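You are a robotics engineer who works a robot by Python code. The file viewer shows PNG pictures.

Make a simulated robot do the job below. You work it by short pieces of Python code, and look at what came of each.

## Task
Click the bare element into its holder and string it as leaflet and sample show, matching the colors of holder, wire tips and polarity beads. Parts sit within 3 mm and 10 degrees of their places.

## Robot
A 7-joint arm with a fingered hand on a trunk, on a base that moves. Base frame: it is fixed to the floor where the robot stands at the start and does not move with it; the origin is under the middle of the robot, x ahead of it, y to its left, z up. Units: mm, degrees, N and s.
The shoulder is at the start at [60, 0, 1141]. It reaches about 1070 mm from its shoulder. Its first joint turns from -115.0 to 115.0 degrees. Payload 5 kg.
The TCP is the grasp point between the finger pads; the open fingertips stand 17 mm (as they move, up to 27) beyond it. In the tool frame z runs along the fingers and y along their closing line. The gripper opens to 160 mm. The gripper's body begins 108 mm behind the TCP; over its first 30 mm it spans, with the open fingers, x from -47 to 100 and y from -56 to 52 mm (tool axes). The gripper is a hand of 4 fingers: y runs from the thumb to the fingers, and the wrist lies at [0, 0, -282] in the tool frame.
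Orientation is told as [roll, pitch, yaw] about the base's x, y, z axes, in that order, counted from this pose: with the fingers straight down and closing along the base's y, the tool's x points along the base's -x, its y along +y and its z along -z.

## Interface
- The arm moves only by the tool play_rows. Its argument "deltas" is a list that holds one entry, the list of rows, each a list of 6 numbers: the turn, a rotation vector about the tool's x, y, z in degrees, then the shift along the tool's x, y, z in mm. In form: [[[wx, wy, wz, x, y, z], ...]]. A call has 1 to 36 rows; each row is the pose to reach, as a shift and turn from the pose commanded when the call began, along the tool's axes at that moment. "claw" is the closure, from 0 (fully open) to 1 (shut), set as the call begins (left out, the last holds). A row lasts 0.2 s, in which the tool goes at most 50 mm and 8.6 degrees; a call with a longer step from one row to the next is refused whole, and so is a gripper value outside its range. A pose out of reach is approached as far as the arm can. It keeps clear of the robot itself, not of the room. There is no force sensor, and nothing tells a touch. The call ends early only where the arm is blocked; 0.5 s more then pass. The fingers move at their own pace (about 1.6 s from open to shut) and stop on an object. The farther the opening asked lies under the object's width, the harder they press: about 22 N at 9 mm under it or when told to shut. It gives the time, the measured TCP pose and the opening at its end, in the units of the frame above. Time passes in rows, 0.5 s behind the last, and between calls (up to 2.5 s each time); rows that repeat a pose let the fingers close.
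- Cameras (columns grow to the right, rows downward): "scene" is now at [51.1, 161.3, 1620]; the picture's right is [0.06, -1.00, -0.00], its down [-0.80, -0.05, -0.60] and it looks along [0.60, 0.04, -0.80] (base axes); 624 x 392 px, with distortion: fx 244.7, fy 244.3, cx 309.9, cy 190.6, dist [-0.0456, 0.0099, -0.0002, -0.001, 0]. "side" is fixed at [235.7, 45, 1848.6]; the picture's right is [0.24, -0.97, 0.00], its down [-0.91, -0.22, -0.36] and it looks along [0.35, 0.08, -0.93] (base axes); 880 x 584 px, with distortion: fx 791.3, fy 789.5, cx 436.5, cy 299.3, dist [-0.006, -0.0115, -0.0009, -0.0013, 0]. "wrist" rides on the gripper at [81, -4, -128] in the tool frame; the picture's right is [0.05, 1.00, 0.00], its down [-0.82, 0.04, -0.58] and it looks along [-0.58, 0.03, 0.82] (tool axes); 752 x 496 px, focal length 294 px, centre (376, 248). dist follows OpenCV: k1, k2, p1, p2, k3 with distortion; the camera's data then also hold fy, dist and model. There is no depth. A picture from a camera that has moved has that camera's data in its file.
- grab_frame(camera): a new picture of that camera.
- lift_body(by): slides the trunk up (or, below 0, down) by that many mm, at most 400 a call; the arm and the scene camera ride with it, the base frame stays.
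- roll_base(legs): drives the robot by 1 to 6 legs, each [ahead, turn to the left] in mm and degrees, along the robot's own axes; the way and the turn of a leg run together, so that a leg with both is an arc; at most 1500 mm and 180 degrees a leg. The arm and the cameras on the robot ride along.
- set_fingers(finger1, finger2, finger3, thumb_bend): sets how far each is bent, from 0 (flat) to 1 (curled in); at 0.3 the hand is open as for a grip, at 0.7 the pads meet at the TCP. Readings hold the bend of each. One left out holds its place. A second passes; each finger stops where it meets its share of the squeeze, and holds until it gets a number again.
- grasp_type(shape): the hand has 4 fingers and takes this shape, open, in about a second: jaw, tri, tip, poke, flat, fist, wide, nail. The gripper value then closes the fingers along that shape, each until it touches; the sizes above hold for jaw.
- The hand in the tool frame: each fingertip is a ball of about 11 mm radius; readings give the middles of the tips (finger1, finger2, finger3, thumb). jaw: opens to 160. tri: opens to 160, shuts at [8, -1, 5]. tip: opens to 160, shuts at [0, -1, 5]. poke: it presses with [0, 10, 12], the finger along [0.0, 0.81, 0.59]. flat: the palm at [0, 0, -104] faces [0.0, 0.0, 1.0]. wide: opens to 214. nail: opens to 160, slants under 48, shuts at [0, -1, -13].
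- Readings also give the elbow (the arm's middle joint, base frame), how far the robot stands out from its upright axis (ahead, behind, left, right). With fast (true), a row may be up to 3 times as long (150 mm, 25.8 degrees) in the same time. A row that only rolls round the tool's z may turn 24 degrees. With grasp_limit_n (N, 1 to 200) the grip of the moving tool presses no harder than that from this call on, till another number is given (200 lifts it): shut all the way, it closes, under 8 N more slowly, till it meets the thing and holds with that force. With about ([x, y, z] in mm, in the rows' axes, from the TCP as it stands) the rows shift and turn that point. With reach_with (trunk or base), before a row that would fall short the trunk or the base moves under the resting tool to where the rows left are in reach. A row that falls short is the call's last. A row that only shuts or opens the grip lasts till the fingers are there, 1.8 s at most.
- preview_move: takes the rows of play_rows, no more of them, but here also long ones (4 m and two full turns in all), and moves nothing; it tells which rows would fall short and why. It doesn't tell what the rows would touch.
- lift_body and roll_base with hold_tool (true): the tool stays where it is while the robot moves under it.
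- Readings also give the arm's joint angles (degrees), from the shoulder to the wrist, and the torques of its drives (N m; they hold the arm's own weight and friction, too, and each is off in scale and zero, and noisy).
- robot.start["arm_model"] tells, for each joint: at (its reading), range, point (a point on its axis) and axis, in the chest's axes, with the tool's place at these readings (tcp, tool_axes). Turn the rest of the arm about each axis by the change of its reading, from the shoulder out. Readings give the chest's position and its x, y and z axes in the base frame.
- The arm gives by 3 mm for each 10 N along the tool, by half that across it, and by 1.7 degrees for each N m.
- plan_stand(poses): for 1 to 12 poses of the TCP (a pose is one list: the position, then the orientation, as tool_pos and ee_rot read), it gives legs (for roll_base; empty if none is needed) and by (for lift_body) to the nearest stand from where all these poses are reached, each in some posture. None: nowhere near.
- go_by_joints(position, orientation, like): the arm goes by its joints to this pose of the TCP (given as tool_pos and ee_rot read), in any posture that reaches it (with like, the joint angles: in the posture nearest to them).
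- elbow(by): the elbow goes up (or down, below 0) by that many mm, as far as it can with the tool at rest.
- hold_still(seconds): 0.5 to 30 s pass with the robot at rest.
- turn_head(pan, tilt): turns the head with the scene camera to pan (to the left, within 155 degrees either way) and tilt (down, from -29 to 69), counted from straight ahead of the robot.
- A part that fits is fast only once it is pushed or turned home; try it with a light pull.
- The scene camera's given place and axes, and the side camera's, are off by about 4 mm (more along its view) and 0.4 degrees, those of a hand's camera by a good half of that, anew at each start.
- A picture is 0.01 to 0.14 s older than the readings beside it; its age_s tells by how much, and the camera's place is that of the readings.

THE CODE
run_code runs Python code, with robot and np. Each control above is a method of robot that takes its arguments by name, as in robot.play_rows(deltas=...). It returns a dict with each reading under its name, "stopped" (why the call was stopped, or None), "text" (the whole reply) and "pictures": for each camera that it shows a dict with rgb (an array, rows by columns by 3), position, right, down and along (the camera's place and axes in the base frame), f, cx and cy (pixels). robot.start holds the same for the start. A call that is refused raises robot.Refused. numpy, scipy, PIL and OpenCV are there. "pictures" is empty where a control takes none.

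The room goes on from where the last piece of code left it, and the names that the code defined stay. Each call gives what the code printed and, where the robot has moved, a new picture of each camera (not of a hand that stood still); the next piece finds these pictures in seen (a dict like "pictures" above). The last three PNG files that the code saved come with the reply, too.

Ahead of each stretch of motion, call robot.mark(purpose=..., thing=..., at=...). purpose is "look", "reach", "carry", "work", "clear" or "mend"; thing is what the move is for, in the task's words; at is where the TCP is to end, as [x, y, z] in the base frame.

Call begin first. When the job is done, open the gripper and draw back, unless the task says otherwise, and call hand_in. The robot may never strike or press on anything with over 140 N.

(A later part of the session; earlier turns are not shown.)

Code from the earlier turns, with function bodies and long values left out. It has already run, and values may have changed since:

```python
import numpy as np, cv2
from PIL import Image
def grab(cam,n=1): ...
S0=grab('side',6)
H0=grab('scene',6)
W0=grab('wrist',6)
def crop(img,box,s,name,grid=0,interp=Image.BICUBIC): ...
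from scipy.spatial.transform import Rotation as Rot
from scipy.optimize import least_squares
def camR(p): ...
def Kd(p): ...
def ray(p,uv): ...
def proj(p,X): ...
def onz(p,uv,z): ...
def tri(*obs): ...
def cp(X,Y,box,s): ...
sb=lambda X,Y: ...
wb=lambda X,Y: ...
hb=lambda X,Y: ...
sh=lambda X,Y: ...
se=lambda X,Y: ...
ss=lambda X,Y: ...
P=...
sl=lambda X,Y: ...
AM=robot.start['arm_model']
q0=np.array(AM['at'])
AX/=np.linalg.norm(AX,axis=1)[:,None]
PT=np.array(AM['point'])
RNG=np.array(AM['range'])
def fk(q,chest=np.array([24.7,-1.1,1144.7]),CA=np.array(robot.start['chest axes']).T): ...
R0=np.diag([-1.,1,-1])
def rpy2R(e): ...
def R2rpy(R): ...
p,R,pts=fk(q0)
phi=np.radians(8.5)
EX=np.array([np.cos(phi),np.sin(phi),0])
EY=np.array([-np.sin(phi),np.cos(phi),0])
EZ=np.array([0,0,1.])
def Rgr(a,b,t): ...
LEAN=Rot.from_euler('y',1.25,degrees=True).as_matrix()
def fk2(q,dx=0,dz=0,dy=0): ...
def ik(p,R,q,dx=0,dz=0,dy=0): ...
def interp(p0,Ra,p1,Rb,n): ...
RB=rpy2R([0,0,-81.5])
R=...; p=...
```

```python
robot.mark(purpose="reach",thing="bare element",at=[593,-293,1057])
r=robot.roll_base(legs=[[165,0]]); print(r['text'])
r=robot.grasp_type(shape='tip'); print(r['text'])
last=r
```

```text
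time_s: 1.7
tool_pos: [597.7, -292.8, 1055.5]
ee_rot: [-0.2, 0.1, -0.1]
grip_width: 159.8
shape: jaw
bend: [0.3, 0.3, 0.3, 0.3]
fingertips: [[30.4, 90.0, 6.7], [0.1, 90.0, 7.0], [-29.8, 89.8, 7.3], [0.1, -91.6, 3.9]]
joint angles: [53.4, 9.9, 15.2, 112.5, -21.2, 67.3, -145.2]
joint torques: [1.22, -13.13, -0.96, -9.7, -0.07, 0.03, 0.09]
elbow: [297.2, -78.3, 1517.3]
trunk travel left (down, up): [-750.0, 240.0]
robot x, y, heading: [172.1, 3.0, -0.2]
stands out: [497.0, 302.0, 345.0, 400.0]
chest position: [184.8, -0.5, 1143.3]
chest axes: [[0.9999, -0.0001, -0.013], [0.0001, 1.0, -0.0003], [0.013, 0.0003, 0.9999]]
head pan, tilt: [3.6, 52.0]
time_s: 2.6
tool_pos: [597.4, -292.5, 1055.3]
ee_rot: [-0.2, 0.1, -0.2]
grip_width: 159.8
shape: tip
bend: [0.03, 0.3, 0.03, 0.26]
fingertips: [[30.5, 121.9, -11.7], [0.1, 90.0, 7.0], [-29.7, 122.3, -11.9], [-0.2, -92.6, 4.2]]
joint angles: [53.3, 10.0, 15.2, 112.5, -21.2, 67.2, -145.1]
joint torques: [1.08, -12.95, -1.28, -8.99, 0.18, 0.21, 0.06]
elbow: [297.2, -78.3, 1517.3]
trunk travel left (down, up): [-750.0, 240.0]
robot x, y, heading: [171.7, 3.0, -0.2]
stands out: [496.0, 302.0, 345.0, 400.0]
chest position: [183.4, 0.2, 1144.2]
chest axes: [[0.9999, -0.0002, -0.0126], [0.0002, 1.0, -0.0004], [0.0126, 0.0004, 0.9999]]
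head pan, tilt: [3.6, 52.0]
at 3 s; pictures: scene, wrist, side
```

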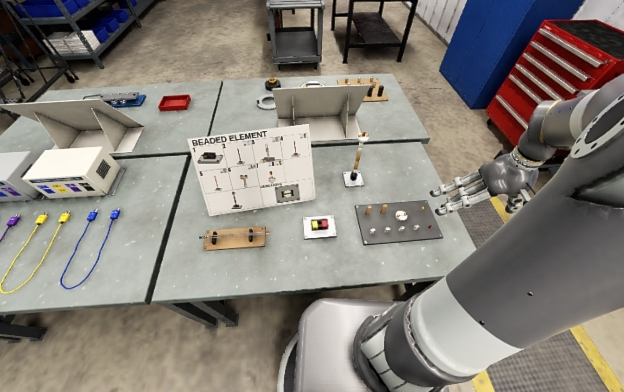

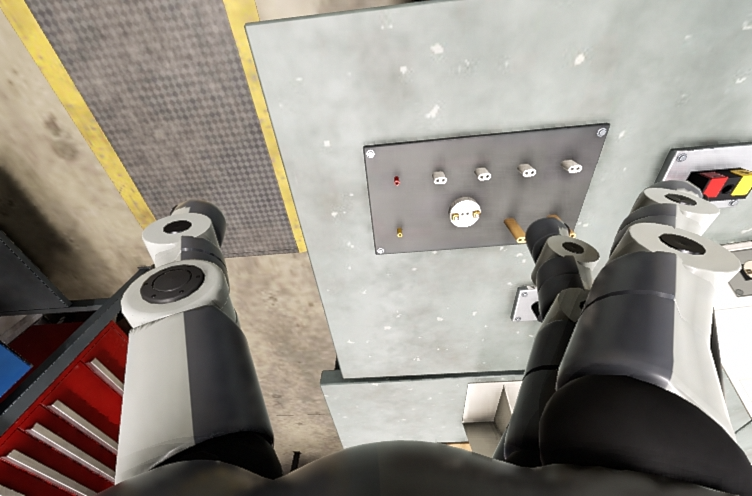

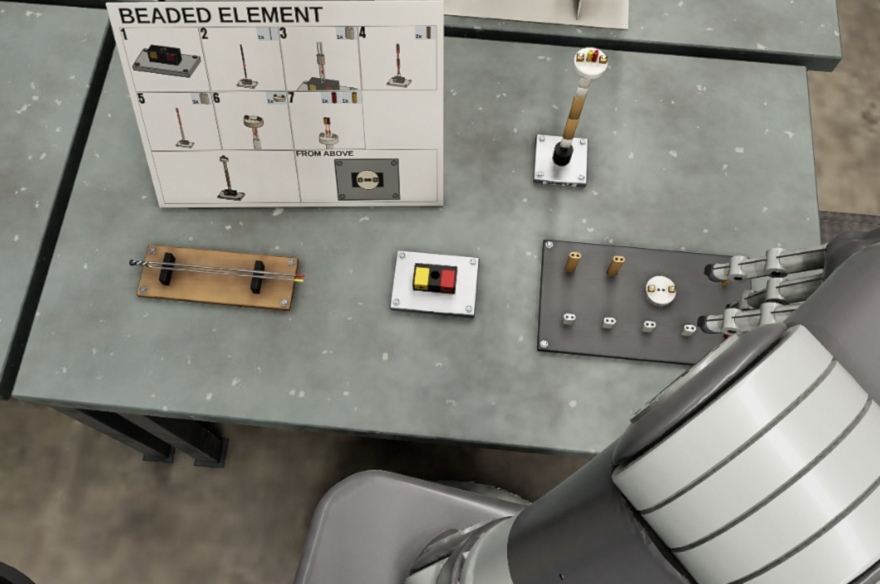

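```python
def pose(r): return np.array(r['tool_pos'],float),rpy2R(r['ee_rot'])
def rows_for(p0,Ra,way,vmax=42,wmax=7.5,ease=True,hold=0):
    # way: list of (p,R); smooth path through them
    P=[p0]+[np.array(w[0],float) for w in way]; RS=[Ra]+[w[1] for w in way]
    L=[max(np.linalg.norm(P[i+1]-P[i])/vmax,np.degrees(Rot.from_matrix(RS[i].T@RS[i+1]).magnitude())/wmax,1e-3) for i in range(len(way))]
    C=np.r_[0,np.cumsum(L)]; T=C[-1]
    if ease and T>1.5:
        n=int(np.ceil(T))+2; v=np.ones(n); v[0]=v[-1]=0.35; v[1]=v[-2]=0.75
    else:
        n=max(1,int(np.ceil(T))); v=np.ones(n)
    s=np.cumsum(v)/v.sum()*T
    rows=[]
    for x in s:
        i=min(max(np.searchsorted(C,x-1e-9)-1,0),len(way)-1); u=min((x-C[i])/L[i],1)
        p=P[i]+(P[i+1]-P[i])*u
        R=RS[i]@Rot.from_rotvec(Rot.from_matrix(RS[i].T@RS[i+1]).as_rotvec()*u).as_matrix()
        rows.append([float(a) for a in np.r_[np.degrees(Rot.from_matrix(Ra.T@R).as_rotvec()),Ra.T@(p-p0)]])
    return rows+[rows[-1]]*hold
def show(r):
    print('t',r['time_s'],'pos',r['tool_pos'],'rot',r['ee_rot'],'grip',r['grip_width'],'stopped',r['stopped'])
    print('   q',r['joint angles'],'tau',r['joint torques']); print('   tips',r['fingertips'],r['bend'])
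def go(way,preview=False,vmax=42,wmax=7.5,hold=0,ease=True,frm=None,**kw):
    global last
    p0,Ra=pose(last) if frm is None else frm
    rows=rows_for(p0,Ra,way,vmax,wmax,ease,hold)
    if preview:
        print(len(rows),robot.preview_move(deltas=[rows])['text']);return
    last=robot.play_rows(deltas=[rows],**kw); show(last)
    if 'short' in last['text'] or last['stopped']: print(last['text'])
    return last
VIEWS={}
def snap(name,n=4,cam='wrist'):
    p=grab(cam,n); p['tp'],p['tR']=pose(last); VIEWS[name]=p; return p
W0['tp'],W0['tR']=pose(robot.start); VIEWS['w0']=W0
snap('w1'); H1=grab('scene',4)
robot.mark(purpose="reach",thing="bare element",at=[585,435,835])
go([([615,-110,1000],rpy2R([0,0,-45]))],claw=0.45)
p=snap('w2'); Image.fromarray(p['rgb']).resize((1504,992),Image.BICUBIC).save('a.png')
```

```text
t 5.5 pos [615.5, -108.7, 1000.3] rot [0.0, 0.2, -44.6] grip 89.6 stopped None
   q [34.5, 5.0, 18.9, 128.1, -16.3, 54.4, -74.2] tau [1.32, -10.8, -1.91, -7.97, 0.26, 0.1, 0.05]
   tips [[29.7, 118.9, -8.3], [0.1, 54.0, 6.9], [-29.6, 124.9, -15.0], [0.2, -57.3, 3.5]] [0.06, 0.48, 0.01, 0.48]
at 5 s; pictures: scene, wrist, side, a.png
```

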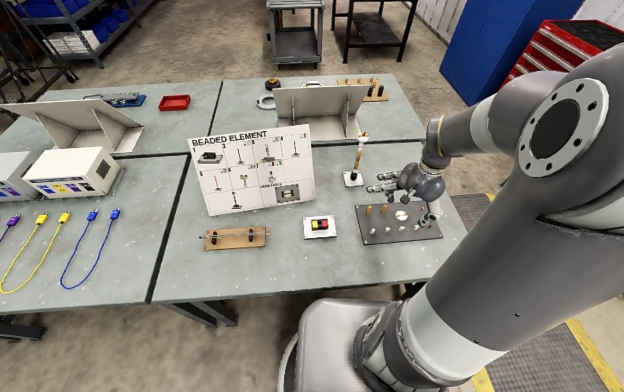

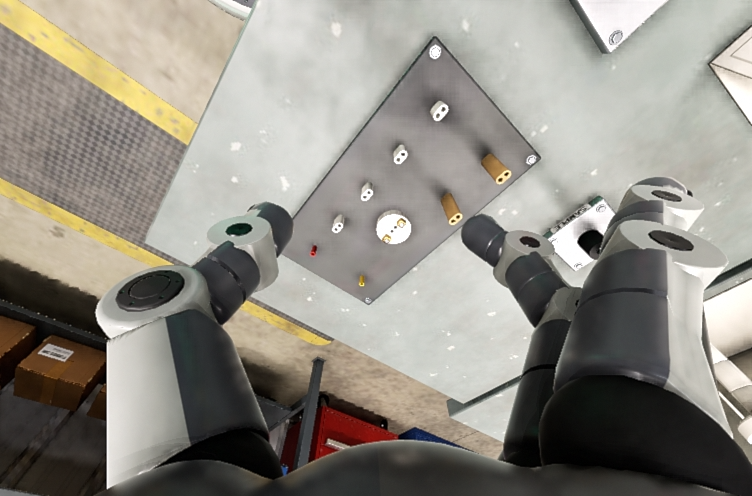

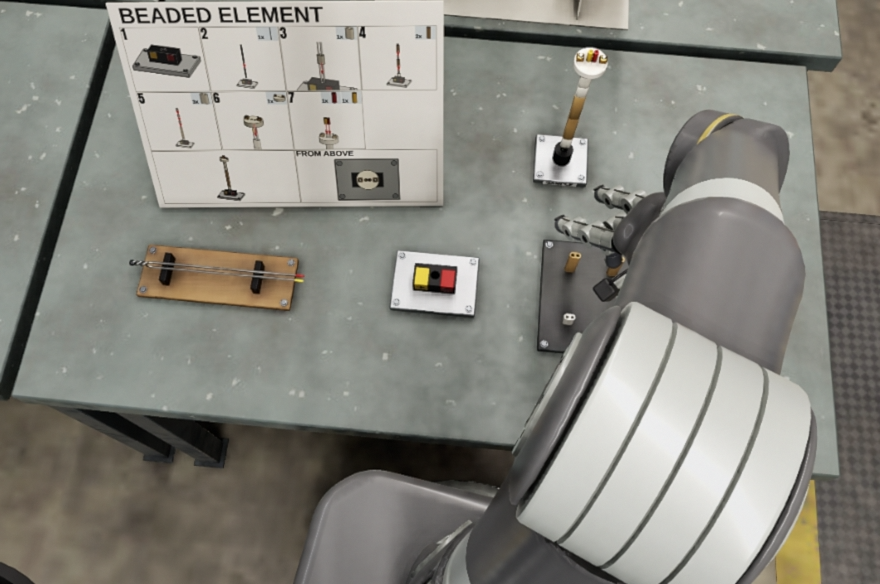

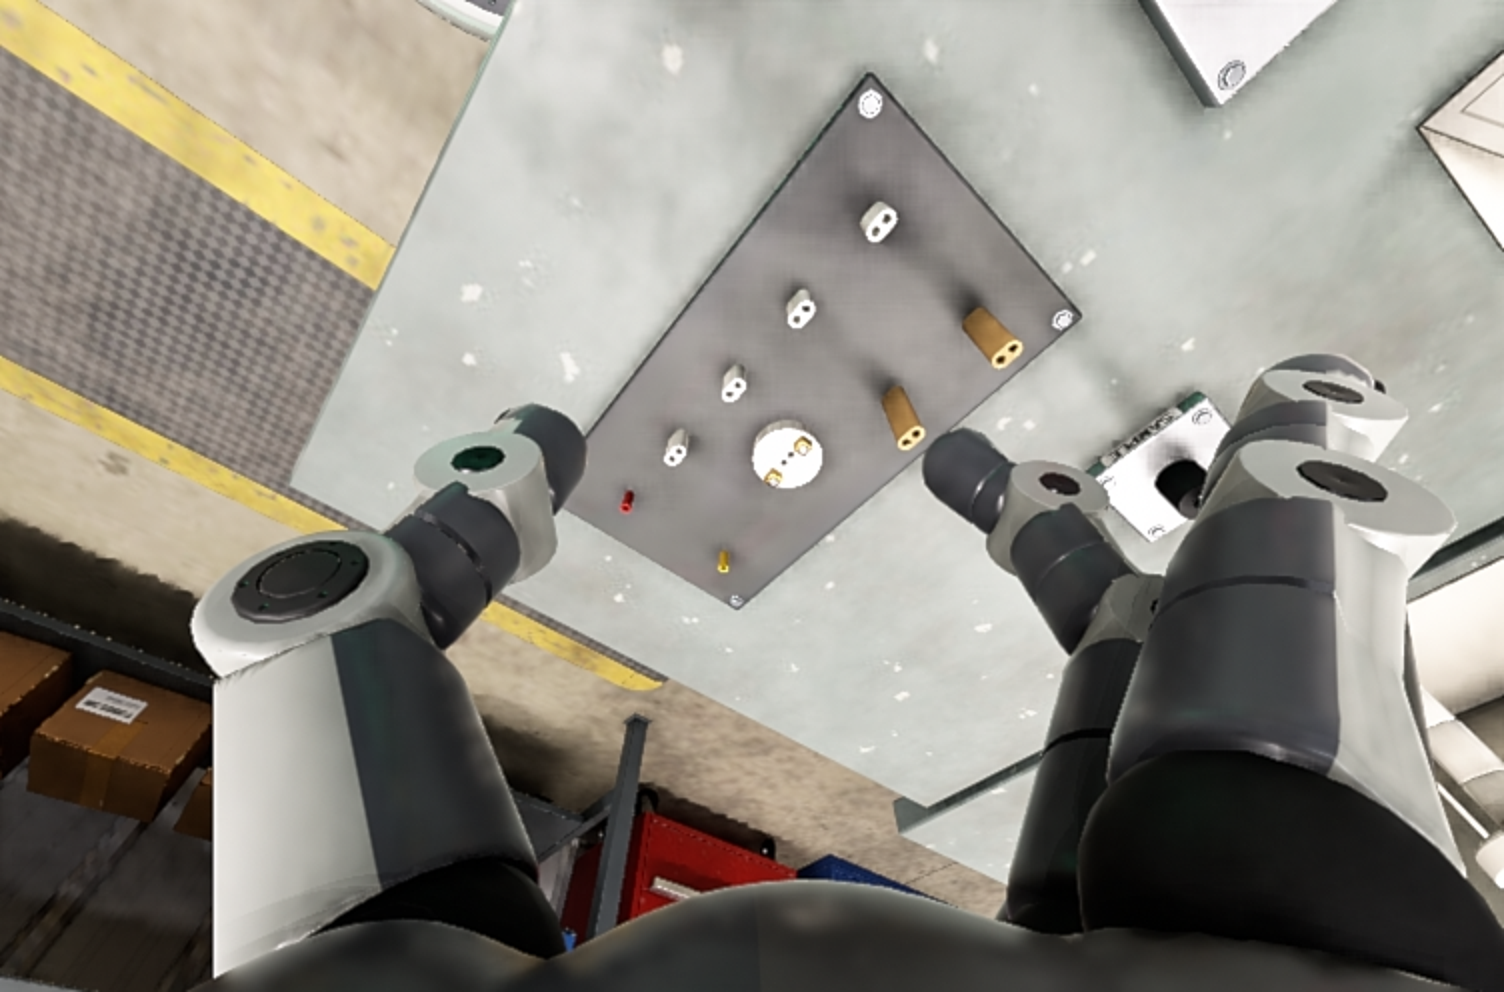

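```python
go([([615,130,950],rpy2R([0,18,-81.5]))])
p=snap('w3'); Image.fromarray(p['rgb']).resize((1504,992),Image.BICUBIC).save('a.png')
```

```text
t 7.6 pos [615.7, 126.0, 948.2] rot [-0.2, 17.5, -81.7] grip 89.6 stopped None
   q [18.0, 13.2, 26.1, 131.1, 7.5, 44.5, -27.6] tau [0.75, -11.59, 0.37, -7.03, 0.69, 0.06, 0.03]
   tips [[30.5, 122.9, -13.7], [0.1, 54.0, 6.9], [-29.6, 124.9, -15.0], [0.2, -57.3, 3.5]] [0.02, 0.48, 0.01, 0.48]
at 8 s; pictures: scene, wrist, side, a.png
```

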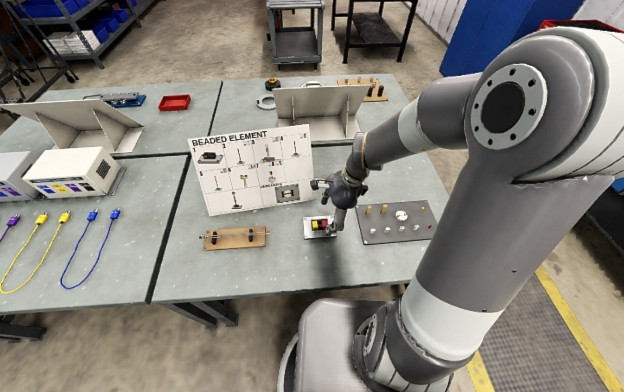

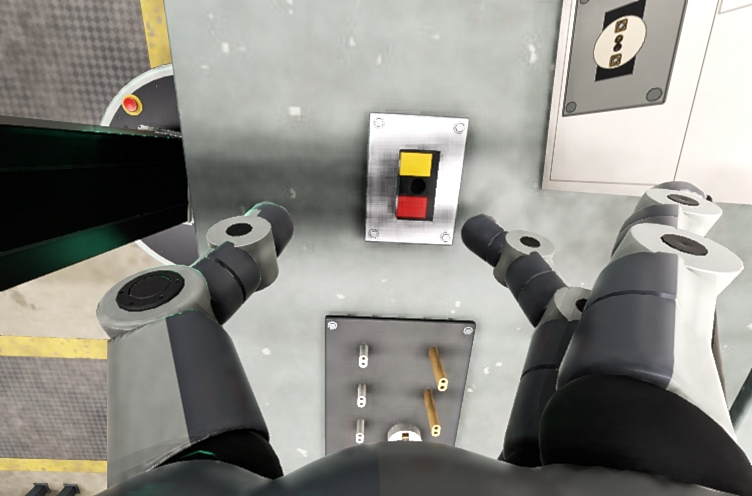

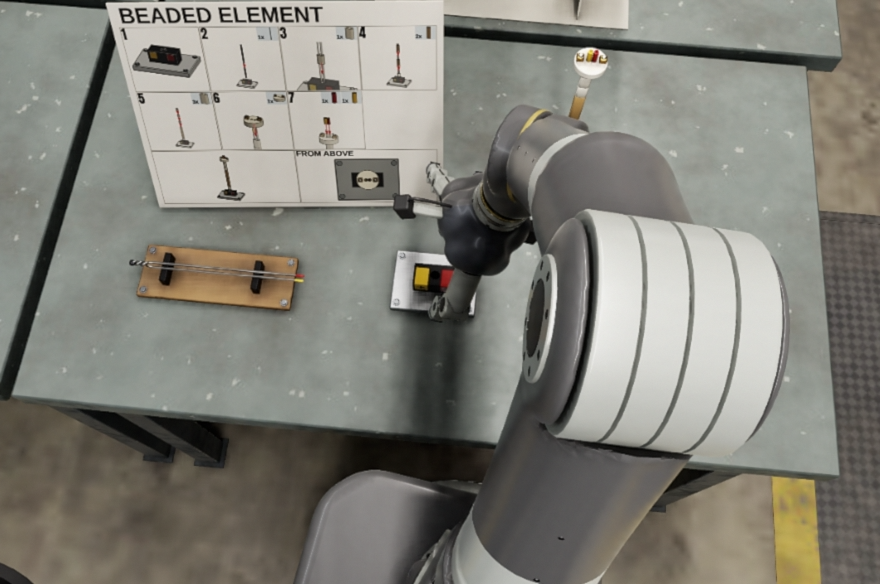

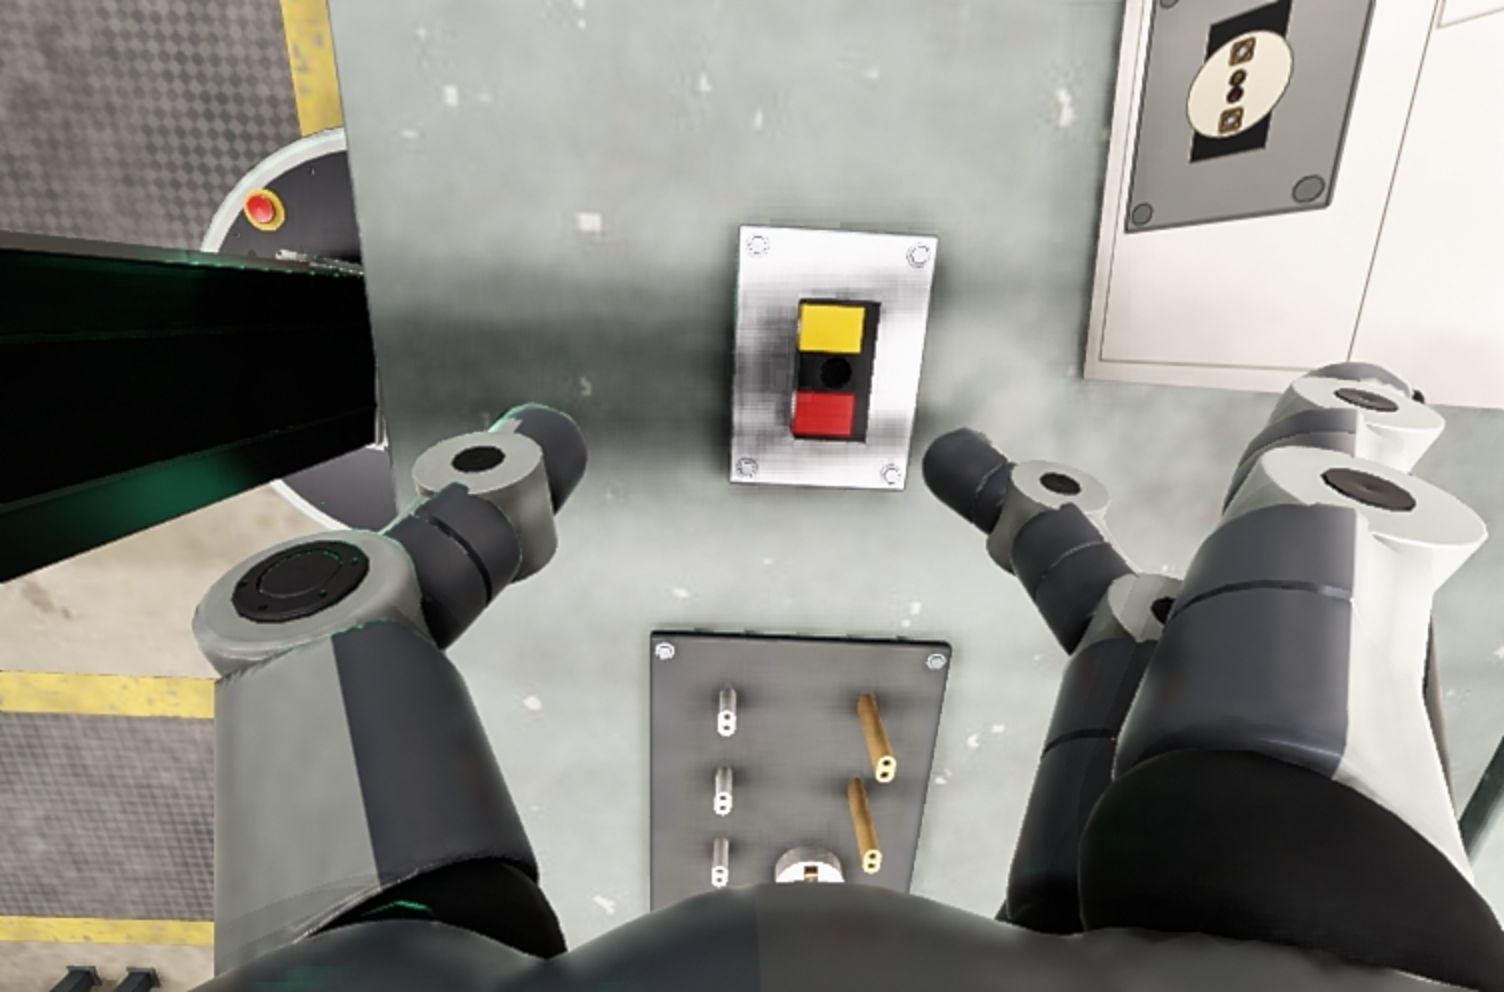

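```python
go([([592,330,925],rpy2R([0,42,-81.5]))])
p=snap('w4'); Image.fromarray(p['rgb']).resize((1504,992),Image.BICUBIC).save('a.png')
print(p['position'],p['tR'].T@(p['position']-p['tp']),p['tR'].T@camR(p))
for k,p in VIEWS.items(): print(k,p['tR'].T@(p['position']-p['tp']),Rot.from_matrix(p['tR'].T@camR(p)).as_euler('xyz',degrees=True))
```

```text
t 9.5 pos [592.0, 330.8, 930.0] rot [0.2, 42.2, -81.9] grip 89.6 stopped None
   q [21.5, 33.9, 47.8, 129.6, 39.7, 26.9, -39.2] tau [1.39, -12.68, 5.36, -5.37, 0.7, 0.7, -0.04]
   tips [[30.5, 122.9, -13.7], [0.1, 54.0, 6.9], [-29.6, 124.9, -15.0], [0.2, -57.3, 3.5]] [0.02, 0.48, 0.01, 0.48]
[ 592.6  306.  1077.5] [  80.83   -2.46 -125.83] [[ 0.05 -0.82 -0.58]
 [ 1.    0.05  0.03]
 [ 0.   -0.58  0.82]]
w0 [  80.09   -4.38 -127.19] [-35.22   0.04  87.06]
w1 [  79.22   -2.93 -129.65] [-35.3    0.02  86.9 ]
w2 [  82.5    -4.38 -126.71] [-35.44  -0.03  87.06]
w3 [  82.47   -4.2  -128.33] [-35.2    0.05  87.05]
w4 [  80.83   -2.46 -125.83] [-35.26  -0.17  86.88]
at 9 s; pictures: scene, wrist, side, a.png
```

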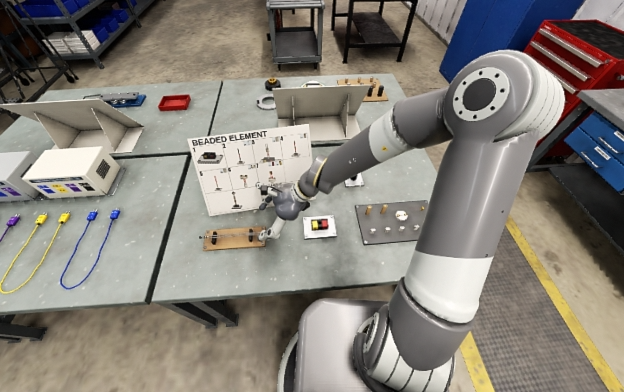

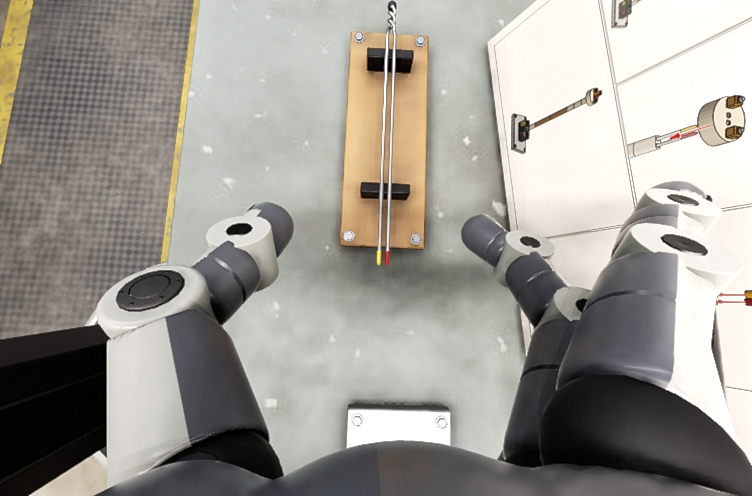

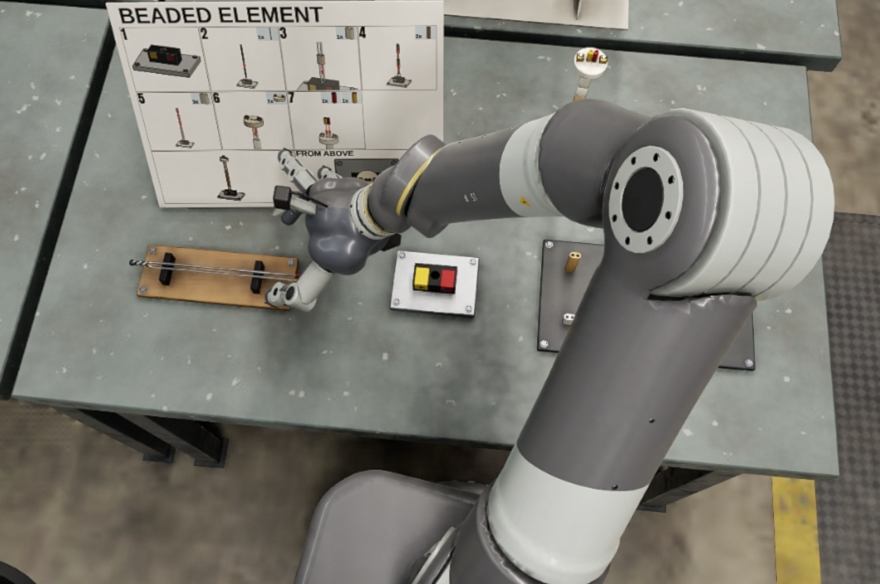

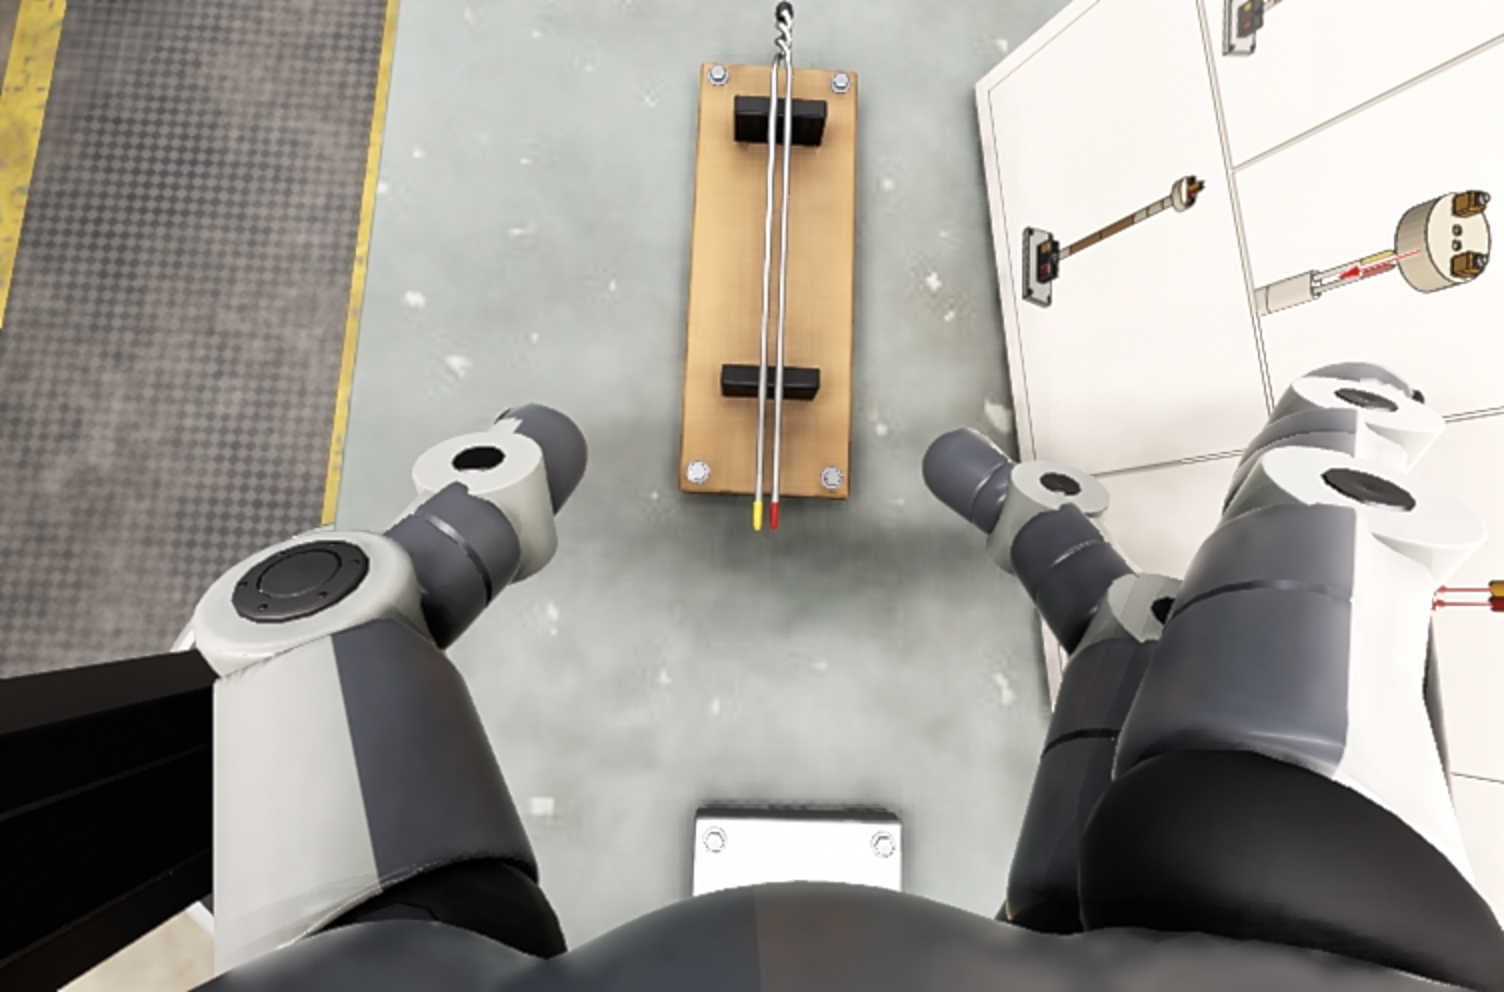

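```python
print(last['pictures'].keys())
for nm,p in [('last',last['pictures'].get('wrist')),('seen',seen['wrist']),('snap',VIEWS['w4']),('now',grab('wrist'))]:
    if p is not None: print(nm,p['position'],p['right'],p['along'],p['age_s'])
r=robot.grab_frame(camera='wrist'); print({k:v for k,v in r.items() if k!='pictures'})
print(last['text'])
for nm,p in [('H0',H0),('H1',H1),('seen',seen['scene']),('S0',S0),('seen',seen['side'])]: print(nm,p['position'],p['along'])
a=VIEWS['w4']['rgb'].astype(float); b=r['pictures']['wrist']['rgb'].astype(float)
print(cv2.phaseCorrelate(a[20:260,330:460].mean(2),b[20:260,330:460].mean(2)), (a-b).std())
```

```text
dict_keys([])
seen [ 592.6  306.  1077.5] [0.98 0.18 0.04] [ 0.01  0.12 -0.99] 0.023
snap [ 592.6  306.  1077.5] [0.98 0.18 0.04] [ 0.01  0.12 -0.99] 0.023
now [ 592.6  306.  1077.5] [0.98 0.18 0.04] [ 0.01  0.12 -0.99] 0.023
{'stopped': None, 'text': 'taken', 'taken': ''}
time_s: 9.5
tool_pos: [592.0, 330.8, 930.0]
ee_rot: [0.2, 42.2, -81.9]
grip_width: 89.6
shape: tip
bend: [0.02, 0.48, 0.01, 0.48]
fingertips: [[30.5, 122.9, -13.7], [0.1, 54.0, 6.9], [-29.6, 124.9, -15.0], [0.2, -57.3, 3.5]]
joint angles: [21.5, 33.9, 47.8, 129.6, 39.7, 26.9, -39.2]
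joint torques: [1.39, -12.68, 5.36, -5.37, 0.7, 0.7, -0.04]
elbow: [461.9, -56.5, 1447.5]
joints allow a turn about the tool's z of: [240.0, -220.0]
trunk travel left (down, up): [-750.0, 240.0]
robot x, y, heading: [171.7, 3.0, -0.2]
stands out: [568.0, 302.0, 381.0, 345.0]
chest position: [183.4, 0.6, 1143.9]
chest axes: [[0.9999, -0.0003, -0.0126], [0.0003, 1.0, -0.0008], [0.0126, 0.0008, 0.9999]]
head pan, tilt: [3.6, 52.0]
H0 [  51.1  161.3 1620. ] [ 0.6   0.04 -0.8 ]
H1 [ 204.5  161.8 1618.4] [ 0.6   0.04 -0.8 ]
seen [ 204.5  162.4 1618. ] [ 0.6   0.04 -0.8 ]
S0 [ 235.7   45.  1848.6] [ 0.35  0.08 -0.93]
seen [ 235.7   45.  1848.6] [ 0.35  0.08 -0.93]
((0.49250025476132464, -0.03030968276509327), 0.9849767375237429) 6.593298102607865
at 9 s; pictures: none, as the robot has not moved
```

```python
r=robot.hold_still(seconds=0.5); show(r)
p=grab('wrist',1); tp,tR=pose(r)
print(p['position'],tR.T@(p['position']-tp),Rot.from_matrix(tR.T@camR(p)).as_euler('xyz',degrees=True))
a=VIEWS['w4']['rgb'].astype(float); b=p['rgb'].astype(float)
print(cv2.phaseCorrelate(a[20:260,330:458].mean(2),b[20:260,330:458].mean(2)))
```

```text
t 10.0 pos [591.9, 330.5, 930.1] rot [0.2, 42.2, -81.9] grip 89.6 stopped None
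   q [21.7, 34.0, 47.9, 129.7, 39.9, 26.8, -39.3] tau [0.62, -12.6, 5.55, -5.32, 0.7, 0.78, -0.02]
   tips [[30.5, 122.9, -13.7], [0.1, 54.0, 6.9], [-29.6, 124.9, -15.0], [0.2, -57.3, 3.5]] [0.02, 0.48, 0.01, 0.48]
[ 592.4  305.5 1077.6] [  80.69   -2.59 -125.95] [-35.19  -0.1   86.88]
((-0.05812397053340135, -0.08049367309959621), 0.905923106859008)
at 10 s; pictures: scene, wrist, side
```

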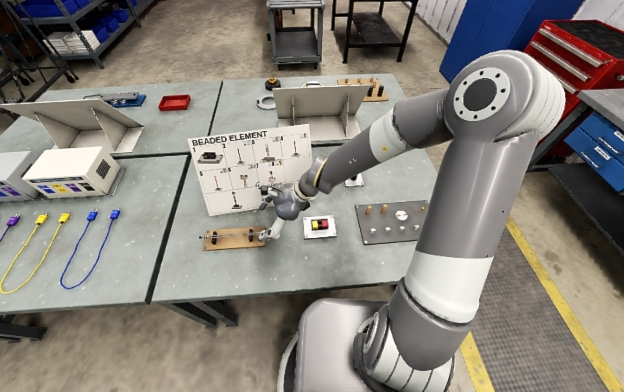

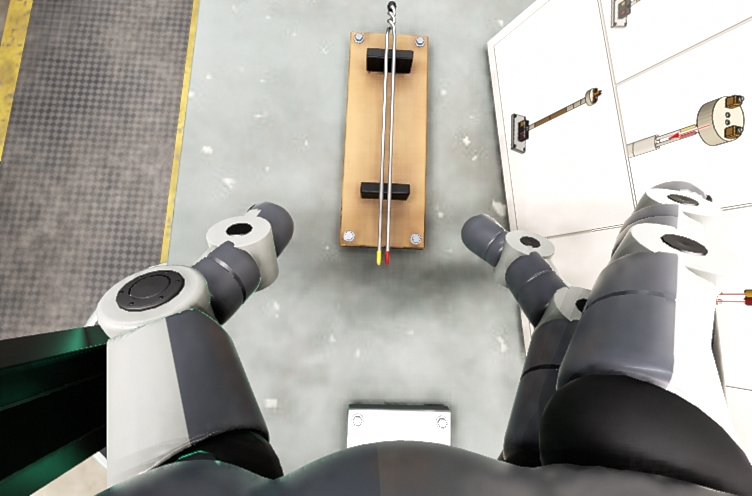

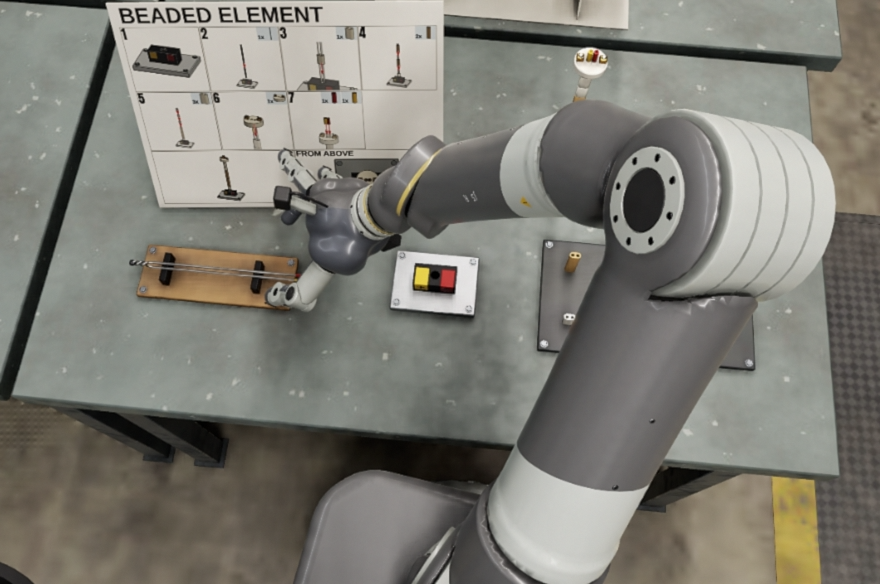

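```python
from PIL import ImageDraw
VIEWS['s0']=S0
w2x=lambda X,Y:(X/2-0.5,Y/2-0.5)
OBS={
's0':{'tLF':sb(116,87),'tRF':sb(1287,191),'tRN':sb(1313,797),'tLN':sb(85,683),
 'hLF':sh(264,187),'hRF':sh(1114,265),'hRN':sh(1066,826),'hLN':sh(197,746),'hole':sh(662,421),
 'eLF':se(263,124),'eRF':se(1366,220),'eRN':se(1311,541),'eLN':se(184,436),'ball':se(98,221),'ytip':se(1432,363),'rtip':se(1440,326),
 'w1':sb(238,522),'w2':sb(479,545),'w3':sb(719,566),'w4':sb(960,588),'t1':sb(272,152),'t2':sb(534,175),'disc':sb(786,359),'yel':sb(1184,294),'red':sb(1197,616),
 'lBL':sl(241,830),'lBR':sl(1372,823)},
'w0':{'tRN':wb(121,203),'tRF':wb(182,650),'w4':wb(511,352),'w3':wb(753,335),'w2':wb(1000,318),'t2':wb(973,660),'disc':wb(659,488),'yel':wb(292,593),'red':wb(269,355)},
'w1':{'tRN':(370.5,153.5),'tRF':(381,251),'tLN':(602,132),'w4':(440,180),'w3':(485,177),'w2':(530,173),'w1':(575,169),'disc':(465,214),'yel':(400,235),'red':(397,184),'t2':(521,239),'hRN':(681,157)},
'w2':{'tLN':w2x(870,103),'tLF':w2x(1062,319),'tRF':w2x(737,600),'w1':w2x(880,225),'w2':w2x(801,313),'w3':w2x(734,389),'w4':w2x(675,453),'t1':w2x(1006,353),'t2':w2x(910,436),'disc':w2x(788,458),'yel':w2x(723,568),'red':w2x(626,506),'hRN':w2x(1231,74)},
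'w3':{'hLN':w2x(757,245),'hLF':w2x(919,254),'hRF':w2x(891,474),'hRN':w2x(746,467),'hole':w2x(836,372),'tLN':w2x(665,651),'tLF':w2x(936,661),'w1':w2x(727,721),'w2':w2x(723,802),'w3':w2x(720,875),'t1':w2x(885,768),'t2':w2x(872,861),'lBR':w2x(1084,378)},
'w4':{'eLN':w2x(718,74),'eLF':w2x(841,82),'eRF':w2x(831,477),'eRN':w2x(698,471),'ball':w2x(785,11),'ytip':w2x(757,515),'rtip':w2x(774,516),'hLN':w2x(714,839),'hLF':w2x(883,845),'lBL':w2x(976,85)},
}
def montage(view,pts,name,rad=11,s=9,cols=7,pts2=None):
    img=VIEWS[view]['rgb'] if isinstance(view,str) else view
    img=np.pad(img,((40,40),(40,40),(0,0)))
    W=(2*rad+1)*s; n=len(pts); M=Image.new('RGB',(W*min(cols,n),W*((n+cols-1)//cols)))
    for i,(k,uv) in enumerate(pts.items()):
        cx,cy=int(round(uv[0])),int(round(uv[1]))
        im=Image.fromarray(img[cy+40-rad:cy+41+rad,cx+40-rad:cx+41+rad]).resize((W,W),Image.BICUBIC)
        d=ImageDraw.Draw(im)
        for pp,col in ((uv,(0,255,0)),)+(((pts2[k],(255,0,255)),) if pts2 and k in pts2 else ()):
            X=(pp[0]-cx+rad+.5)*s;Y=(pp[1]-cy+rad+.5)*s
            d.line([(X-7,Y),(X+7,Y)],fill=col);d.line([(X,Y-7),(X,Y+7)],fill=col)
        d.text((2,2),k,fill=(255,0,255)); M.paste(im,((i%cols)*W,(i//cols)*W))
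    if name: M.save(name)
    return M
def stack(ims,name):
    M=Image.new('RGB',(max(i.width for i in ims),sum(i.height+6 for i in ims)));y=0
    for i in ims: M.paste(i,(0,y));y+=i.height+6
    M.save(name)
stack([montage(v,OBS[v],None) for v in ('w1','w2')],'a.png')
stack([montage(v,OBS[v],None) for v in ('w3','w4')],'b.png')
```

```text
at 10 s; pictures: a.png, b.png
```

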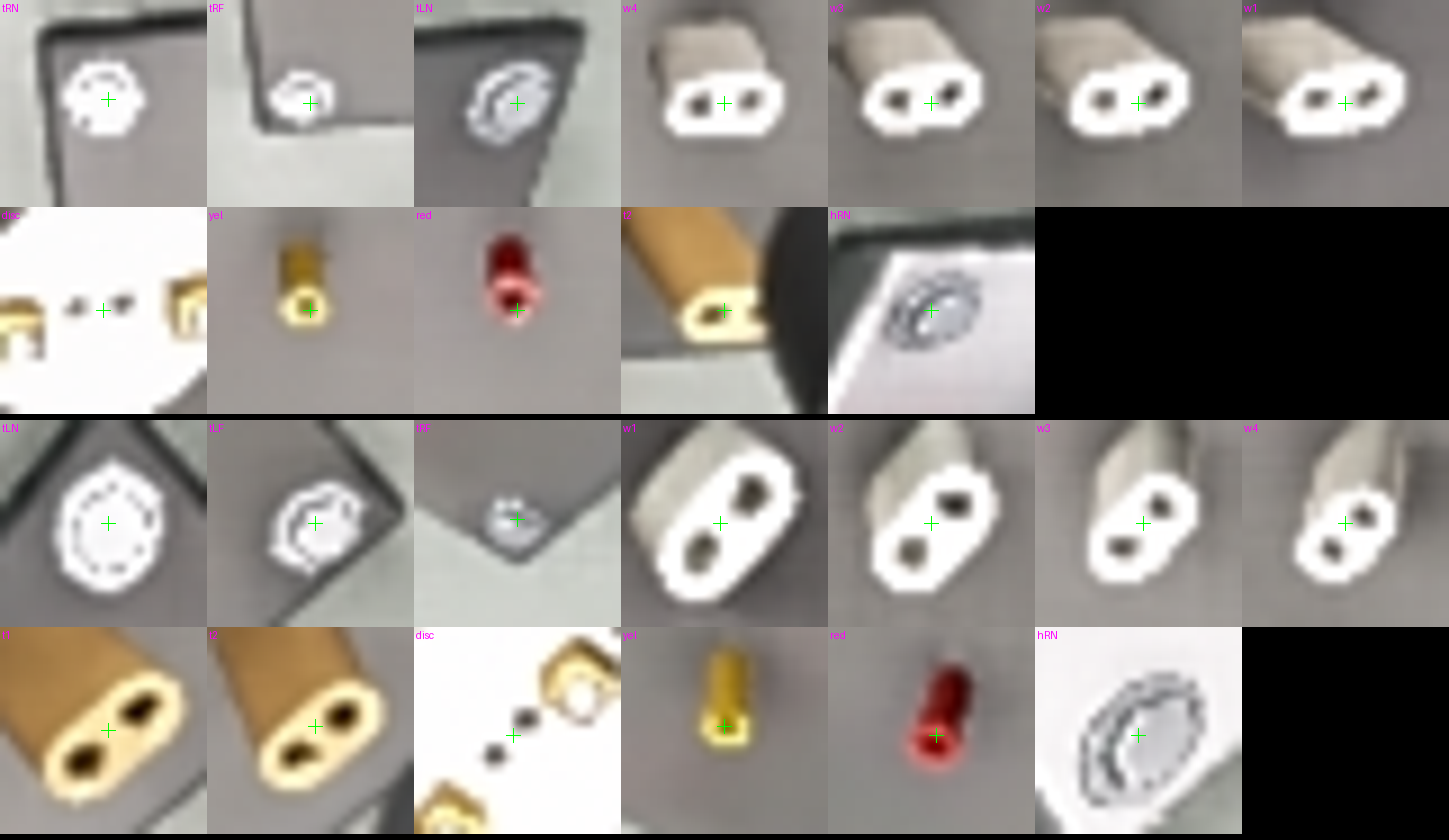

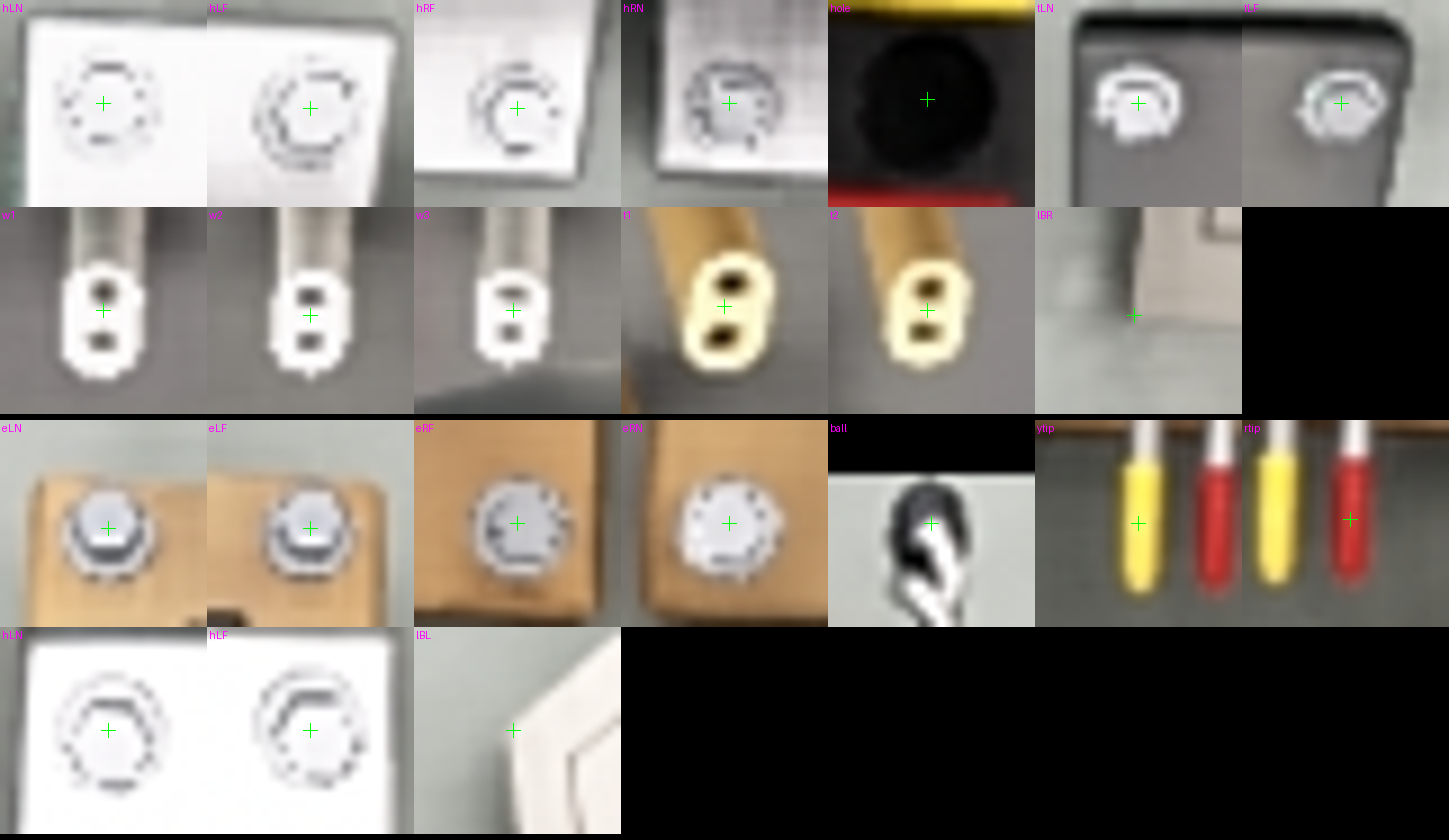

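```python
def adj(v,k,dx,dy,s=9): OBS[v][k]=(OBS[v][k][0]+dx/s,OBS[v][k][1]+dy/s)
for k,d in {'tRN':(-4,0),'tRF':(-8,-6),'tLN':(-7,-1),'w4':(0,0),'w3':(-7,-5),'w2':(-8,-5),'w1':(-2,-6),'disc':(-3,-5),'yel':(-4,-5),'red':(-4,-11)}.items(): adj('w1',k,*d)
del OBS['w1']['t2']
for k,d in {'tLN':(1,3),'tLF':(1,4),'w1':(5,1),'w2':(2,5),'w3':(-2,4),'w4':(2,10),'t1':(4,5),'t2':(5,8),'disc':(-2,2),'yel':(1,0),'red':(-1,5),'hRN':(4,5),'tRF':(1,0)}.items(): adj('w2',k,*d)
for k,d in {'hLN':(4,1),'hRF':(0,0),'hRN':(3,4),'hole':(1,4),'w1':(0,7),'w2':(0,4),'w3':(-1,3),'t1':(3,4),'t2':(0,1),'lBR':(0,2)}.items(): adj('w3',k,*d)
for k,d in {'eLN':(0,2),'eLF':(0,2),'eRF':(4,4),'eRN':(0,4),'ball':(-1,8),'ytip':(3,3),'rtip':(1,1),'hLN':(4,4),'hLF':(0,0),'lBL':(-3,0)}.items(): adj('w4',k,*d)
CAM_T=np.array([81,-4,-128.]); CAM_R=Rot.from_euler('xyz',[-35.28,-0.02,86.98],degrees=True).as_matrix()
def rv(w): return Rot.from_rotvec(np.radians(w)).as_matrix()
def mkcam(p,pos,R):
    q=dict(p); q['position']=pos; q['right'],q['down'],q['along']=R.T; return q
def toolmeas(p):
    # mean of the tool reading and the tool pose implied by the camera reading
    Rc=camR(p)@CAM_R.T; R=Rot.from_matrix([Rc,p['tR']]).mean().as_matrix()
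    return 0.5*(p['tp']+p['position']-R@CAM_T),R
LM={}; TOOL={}; EXT=np.zeros(6); SIDE=np.zeros(6); SIG={}; EXTRA=[]
def wcam(p,tp,tR,ext=None):
    e=EXT if ext is None else ext
    return mkcam(p,tp+tR@(CAM_T+e[:3]),tR@rv(e[3:])@CAM_R)
def fastproj(p,X):
    c=(np.atleast_2d(X)-p['position'])@np.array([p['right'],p['down'],p['along']]).T
    x,y=c[:,0]/c[:,2],c[:,1]/c[:,2]
    if 'dist' in p:
        k1,k2,p1,p2,_=p['dist']; r2=x*x+y*y; g=1+k1*r2+k2*r2*r2
        x,y=x*g+2*p1*x*y+p2*(r2+2*x*x),y*g+p1*(r2+2*y*y)+2*p2*x*y
    return np.c_[p['f']*x+p['cx'],p.get('fy',p['f'])*y+p['cy']]
def BA(verbose=True):
    global EXT,SIDE
    wv=[v for v in OBS if v[0]=='w']
    names=sorted({k for v in OBS for k in OBS[v]}); names=[k for k in names if sum(k in OBS[v] for v in OBS)>1]
    for k in names:
        if k not in LM: LM[k]=tri(*[(VIEWS[v],OBS[v][k]) for v in OBS if k in OBS[v]])[0]
    TM={v:toolmeas(VIEWS[v]) for v in wv}; SR=camR(S0)
    def unpack(x):
        e,s,pp=x[:6],x[6:12],x[12:14]; cams={};tl={}
        for i,v in enumerate(wv):
            d=x[14+6*i:20+6*i]; tl[v]=(TM[v][0]+d[:3],rv(d[3:])@TM[v][1])
            cams[v]=wcam(VIEWS[v],*tl[v],e); cams[v]['cx']=376-0.5+pp[0]; cams[v]['cy']=248-0.5+pp[1]
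        for v in OBS:
            if v[0]=='s': cams[v]=mkcam(S0,S0['position']+s[:3],rv(s[3:])@SR)
        return cams,tl,dict(zip(names,x[14+6*len(wv):].reshape(-1,3)))
    def f(x,det=False):
        cams,tl,L=unpack(x); r=[x[:3]/2.5,x[3:6]/.25,x[6:9]/5,x[9:12]/.4,x[12:14]/.3]; D={}
        for i,v in enumerate(wv): d=x[14+6*i:20+6*i]; r+=[d[:3]/.8,d[3:]/.1]
        for v in OBS:
            ks=[k for k in OBS[v] if k in L]
            if not ks: continue
            e=fastproj(cams[v],np.array([L[k] for k in ks]))-np.array([OBS[v][k] for k in ks]); D[v]=dict(zip(ks,e))
            r.append((e/np.array([SIG.get(k,.35) for k in ks])[:,None]).ravel())
        for g in EXTRA: r.append(np.atleast_1d(g(L,tl,cams)))
        return D if det else np.concatenate(r)
    x0=np.r_[EXT,SIDE,0,0,np.zeros(6*len(wv)),np.array([LM[k] for k in names]).ravel()]
    s=least_squares(f,x0,loss='soft_l1',f_scale=2,x_scale='jac')
    cams,tl,L=unpack(s.x); EXT,SIDE=s.x[:6],s.x[6:12]; LM.update(L); TOOL.update(tl); CAMS.update(cams)
    cov=np.linalg.inv(s.jac.T@s.jac); sd=np.sqrt(np.diag(cov))
    print('EXT',EXT,'sd',sd[:6],'SIDE',SIDE,'pp',s.x[12:14])
    D=f(s.x,True)
    for i,v in enumerate(wv): print(v,'dpose',s.x[14+6*i:20+6*i],'rms',np.sqrt(np.mean(np.square(list(D[v].values())))).round(2) if v in D else None,{k:e.round(1).tolist() for k,e in D.get(v,{}).items() if np.abs(e).max()>.7})
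    print('s0',{k:e.round(1).tolist() for k,e in D['s0'].items() if np.abs(e).max()>.5})
    if verbose:
        for k,d in zip(names,sd[14+6*len(wv):].reshape(-1,3)): print(k,L[k],d)
CAMS={}; SIG.update({'lBL':1,'lBR':1})
BA()
```

```text
EXT [ 0.8  -1.98  0.27  0.04 -0.1   0.09] sd [1.19 1.4  2.02 0.15 0.16 0.14] SIDE [-0.79 -0.09  1.11 -0.1  -0.06  0.  ] pp [ 0.01 -0.12]
w0 dpose [ 0.55 -0.06  0.02  0.04  0.   -0.04] rms 0.16 {}
w1 dpose [-0.45 -0.2  -0.36 -0.    0.02 -0.06] rms 0.23 {'hRN': [0.0, 0.9]}
w2 dpose [-0.02  0.16  0.49 -0.03 -0.02  0.16] rms 16.15 {'hRN': [-41.2, -71.3]}
w3 dpose [-0.32  0.11 -0.13  0.02  0.01 -0.08] rms 0.17 {'hRN': [0.8, 0.1]}
w4 dpose [ 0.26 -0.01 -0.04 -0.02 -0.01  0.06] rms 0.07 {}
s0 {'hRN': [-0.0, -0.6]}
ball [567.86 563.47 831.92] [1.74 2.97 2.7 ]
disc [ 708.6  -165.14  820.41] [1.03 1.06 3.12]
eLF [600.24 552.79 810.95] [1.72 3.04 2.99]
eLN [539.28 543.83 811.43] [1.74 2.93 2.78]
eRF [628.49 353.51 812.47] [1.42 2.15 3.68]
eRN [567.61 344.91 811.57] [1.4  2.09 2.91]
hLF [675.37 201.54 815.36] [1.18 1.55 2.76]
hLN [604.75 191.39 814.29] [1.17 1.59 2.68]
hRF [690.22 101.08 813.92] [1.2  1.38 3.48]
hRN [619.85  90.88 814.79] [1.09 1.39 3.09]
hole [647.45 145.97 839.51] [1.2  1.46 3.4 ]
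lBL [668.42 567.98 808.95] [2.37 4.39 4.82]
lBR [769.48 163.94 811.37] [ 7.56  1.69 13.62]
red [ 666.13 -264.63  824.51] [1.14 1.14 3.08]
rtip [604.35 329.18 832.94] [1.35 1.99 3.1 ]
t1 [713.25 -35.61 859.74] [0.96 1.05 2.87]
t2 [721.83 -94.92 859.77] [0.95 1.02 2.95]
tLF [744.65  -0.09 810.71] [1.01 1.13 3.11]
tLN [594.52 -21.65 810.81] [1.05 1.25 2.96]
tRF [ 786.5  -278.85  808.73] [1.34 1.12 3.41]
tRN [ 635.27 -300.29  808.6 ] [1.35 1.21 3.29]
w1 [634.48 -47.1  829.61] [0.97 1.15 2.92]
w2 [ 642.23 -101.43  829.6 ] [0.97 1.11 2.95]
w3 [ 650.15 -155.76  829.56] [0.99 1.1  2.99]
w4 [ 658.08 -210.09  829.28] [1.07 1.11 3.  ]
yel [ 745.02 -253.08  825.28] [1.17 1.08 3.21]
ytip [597.42 328.21 833.07] [1.35 1.99 3.02]
at 10 s; pictures: none, as the robot has not moved
```

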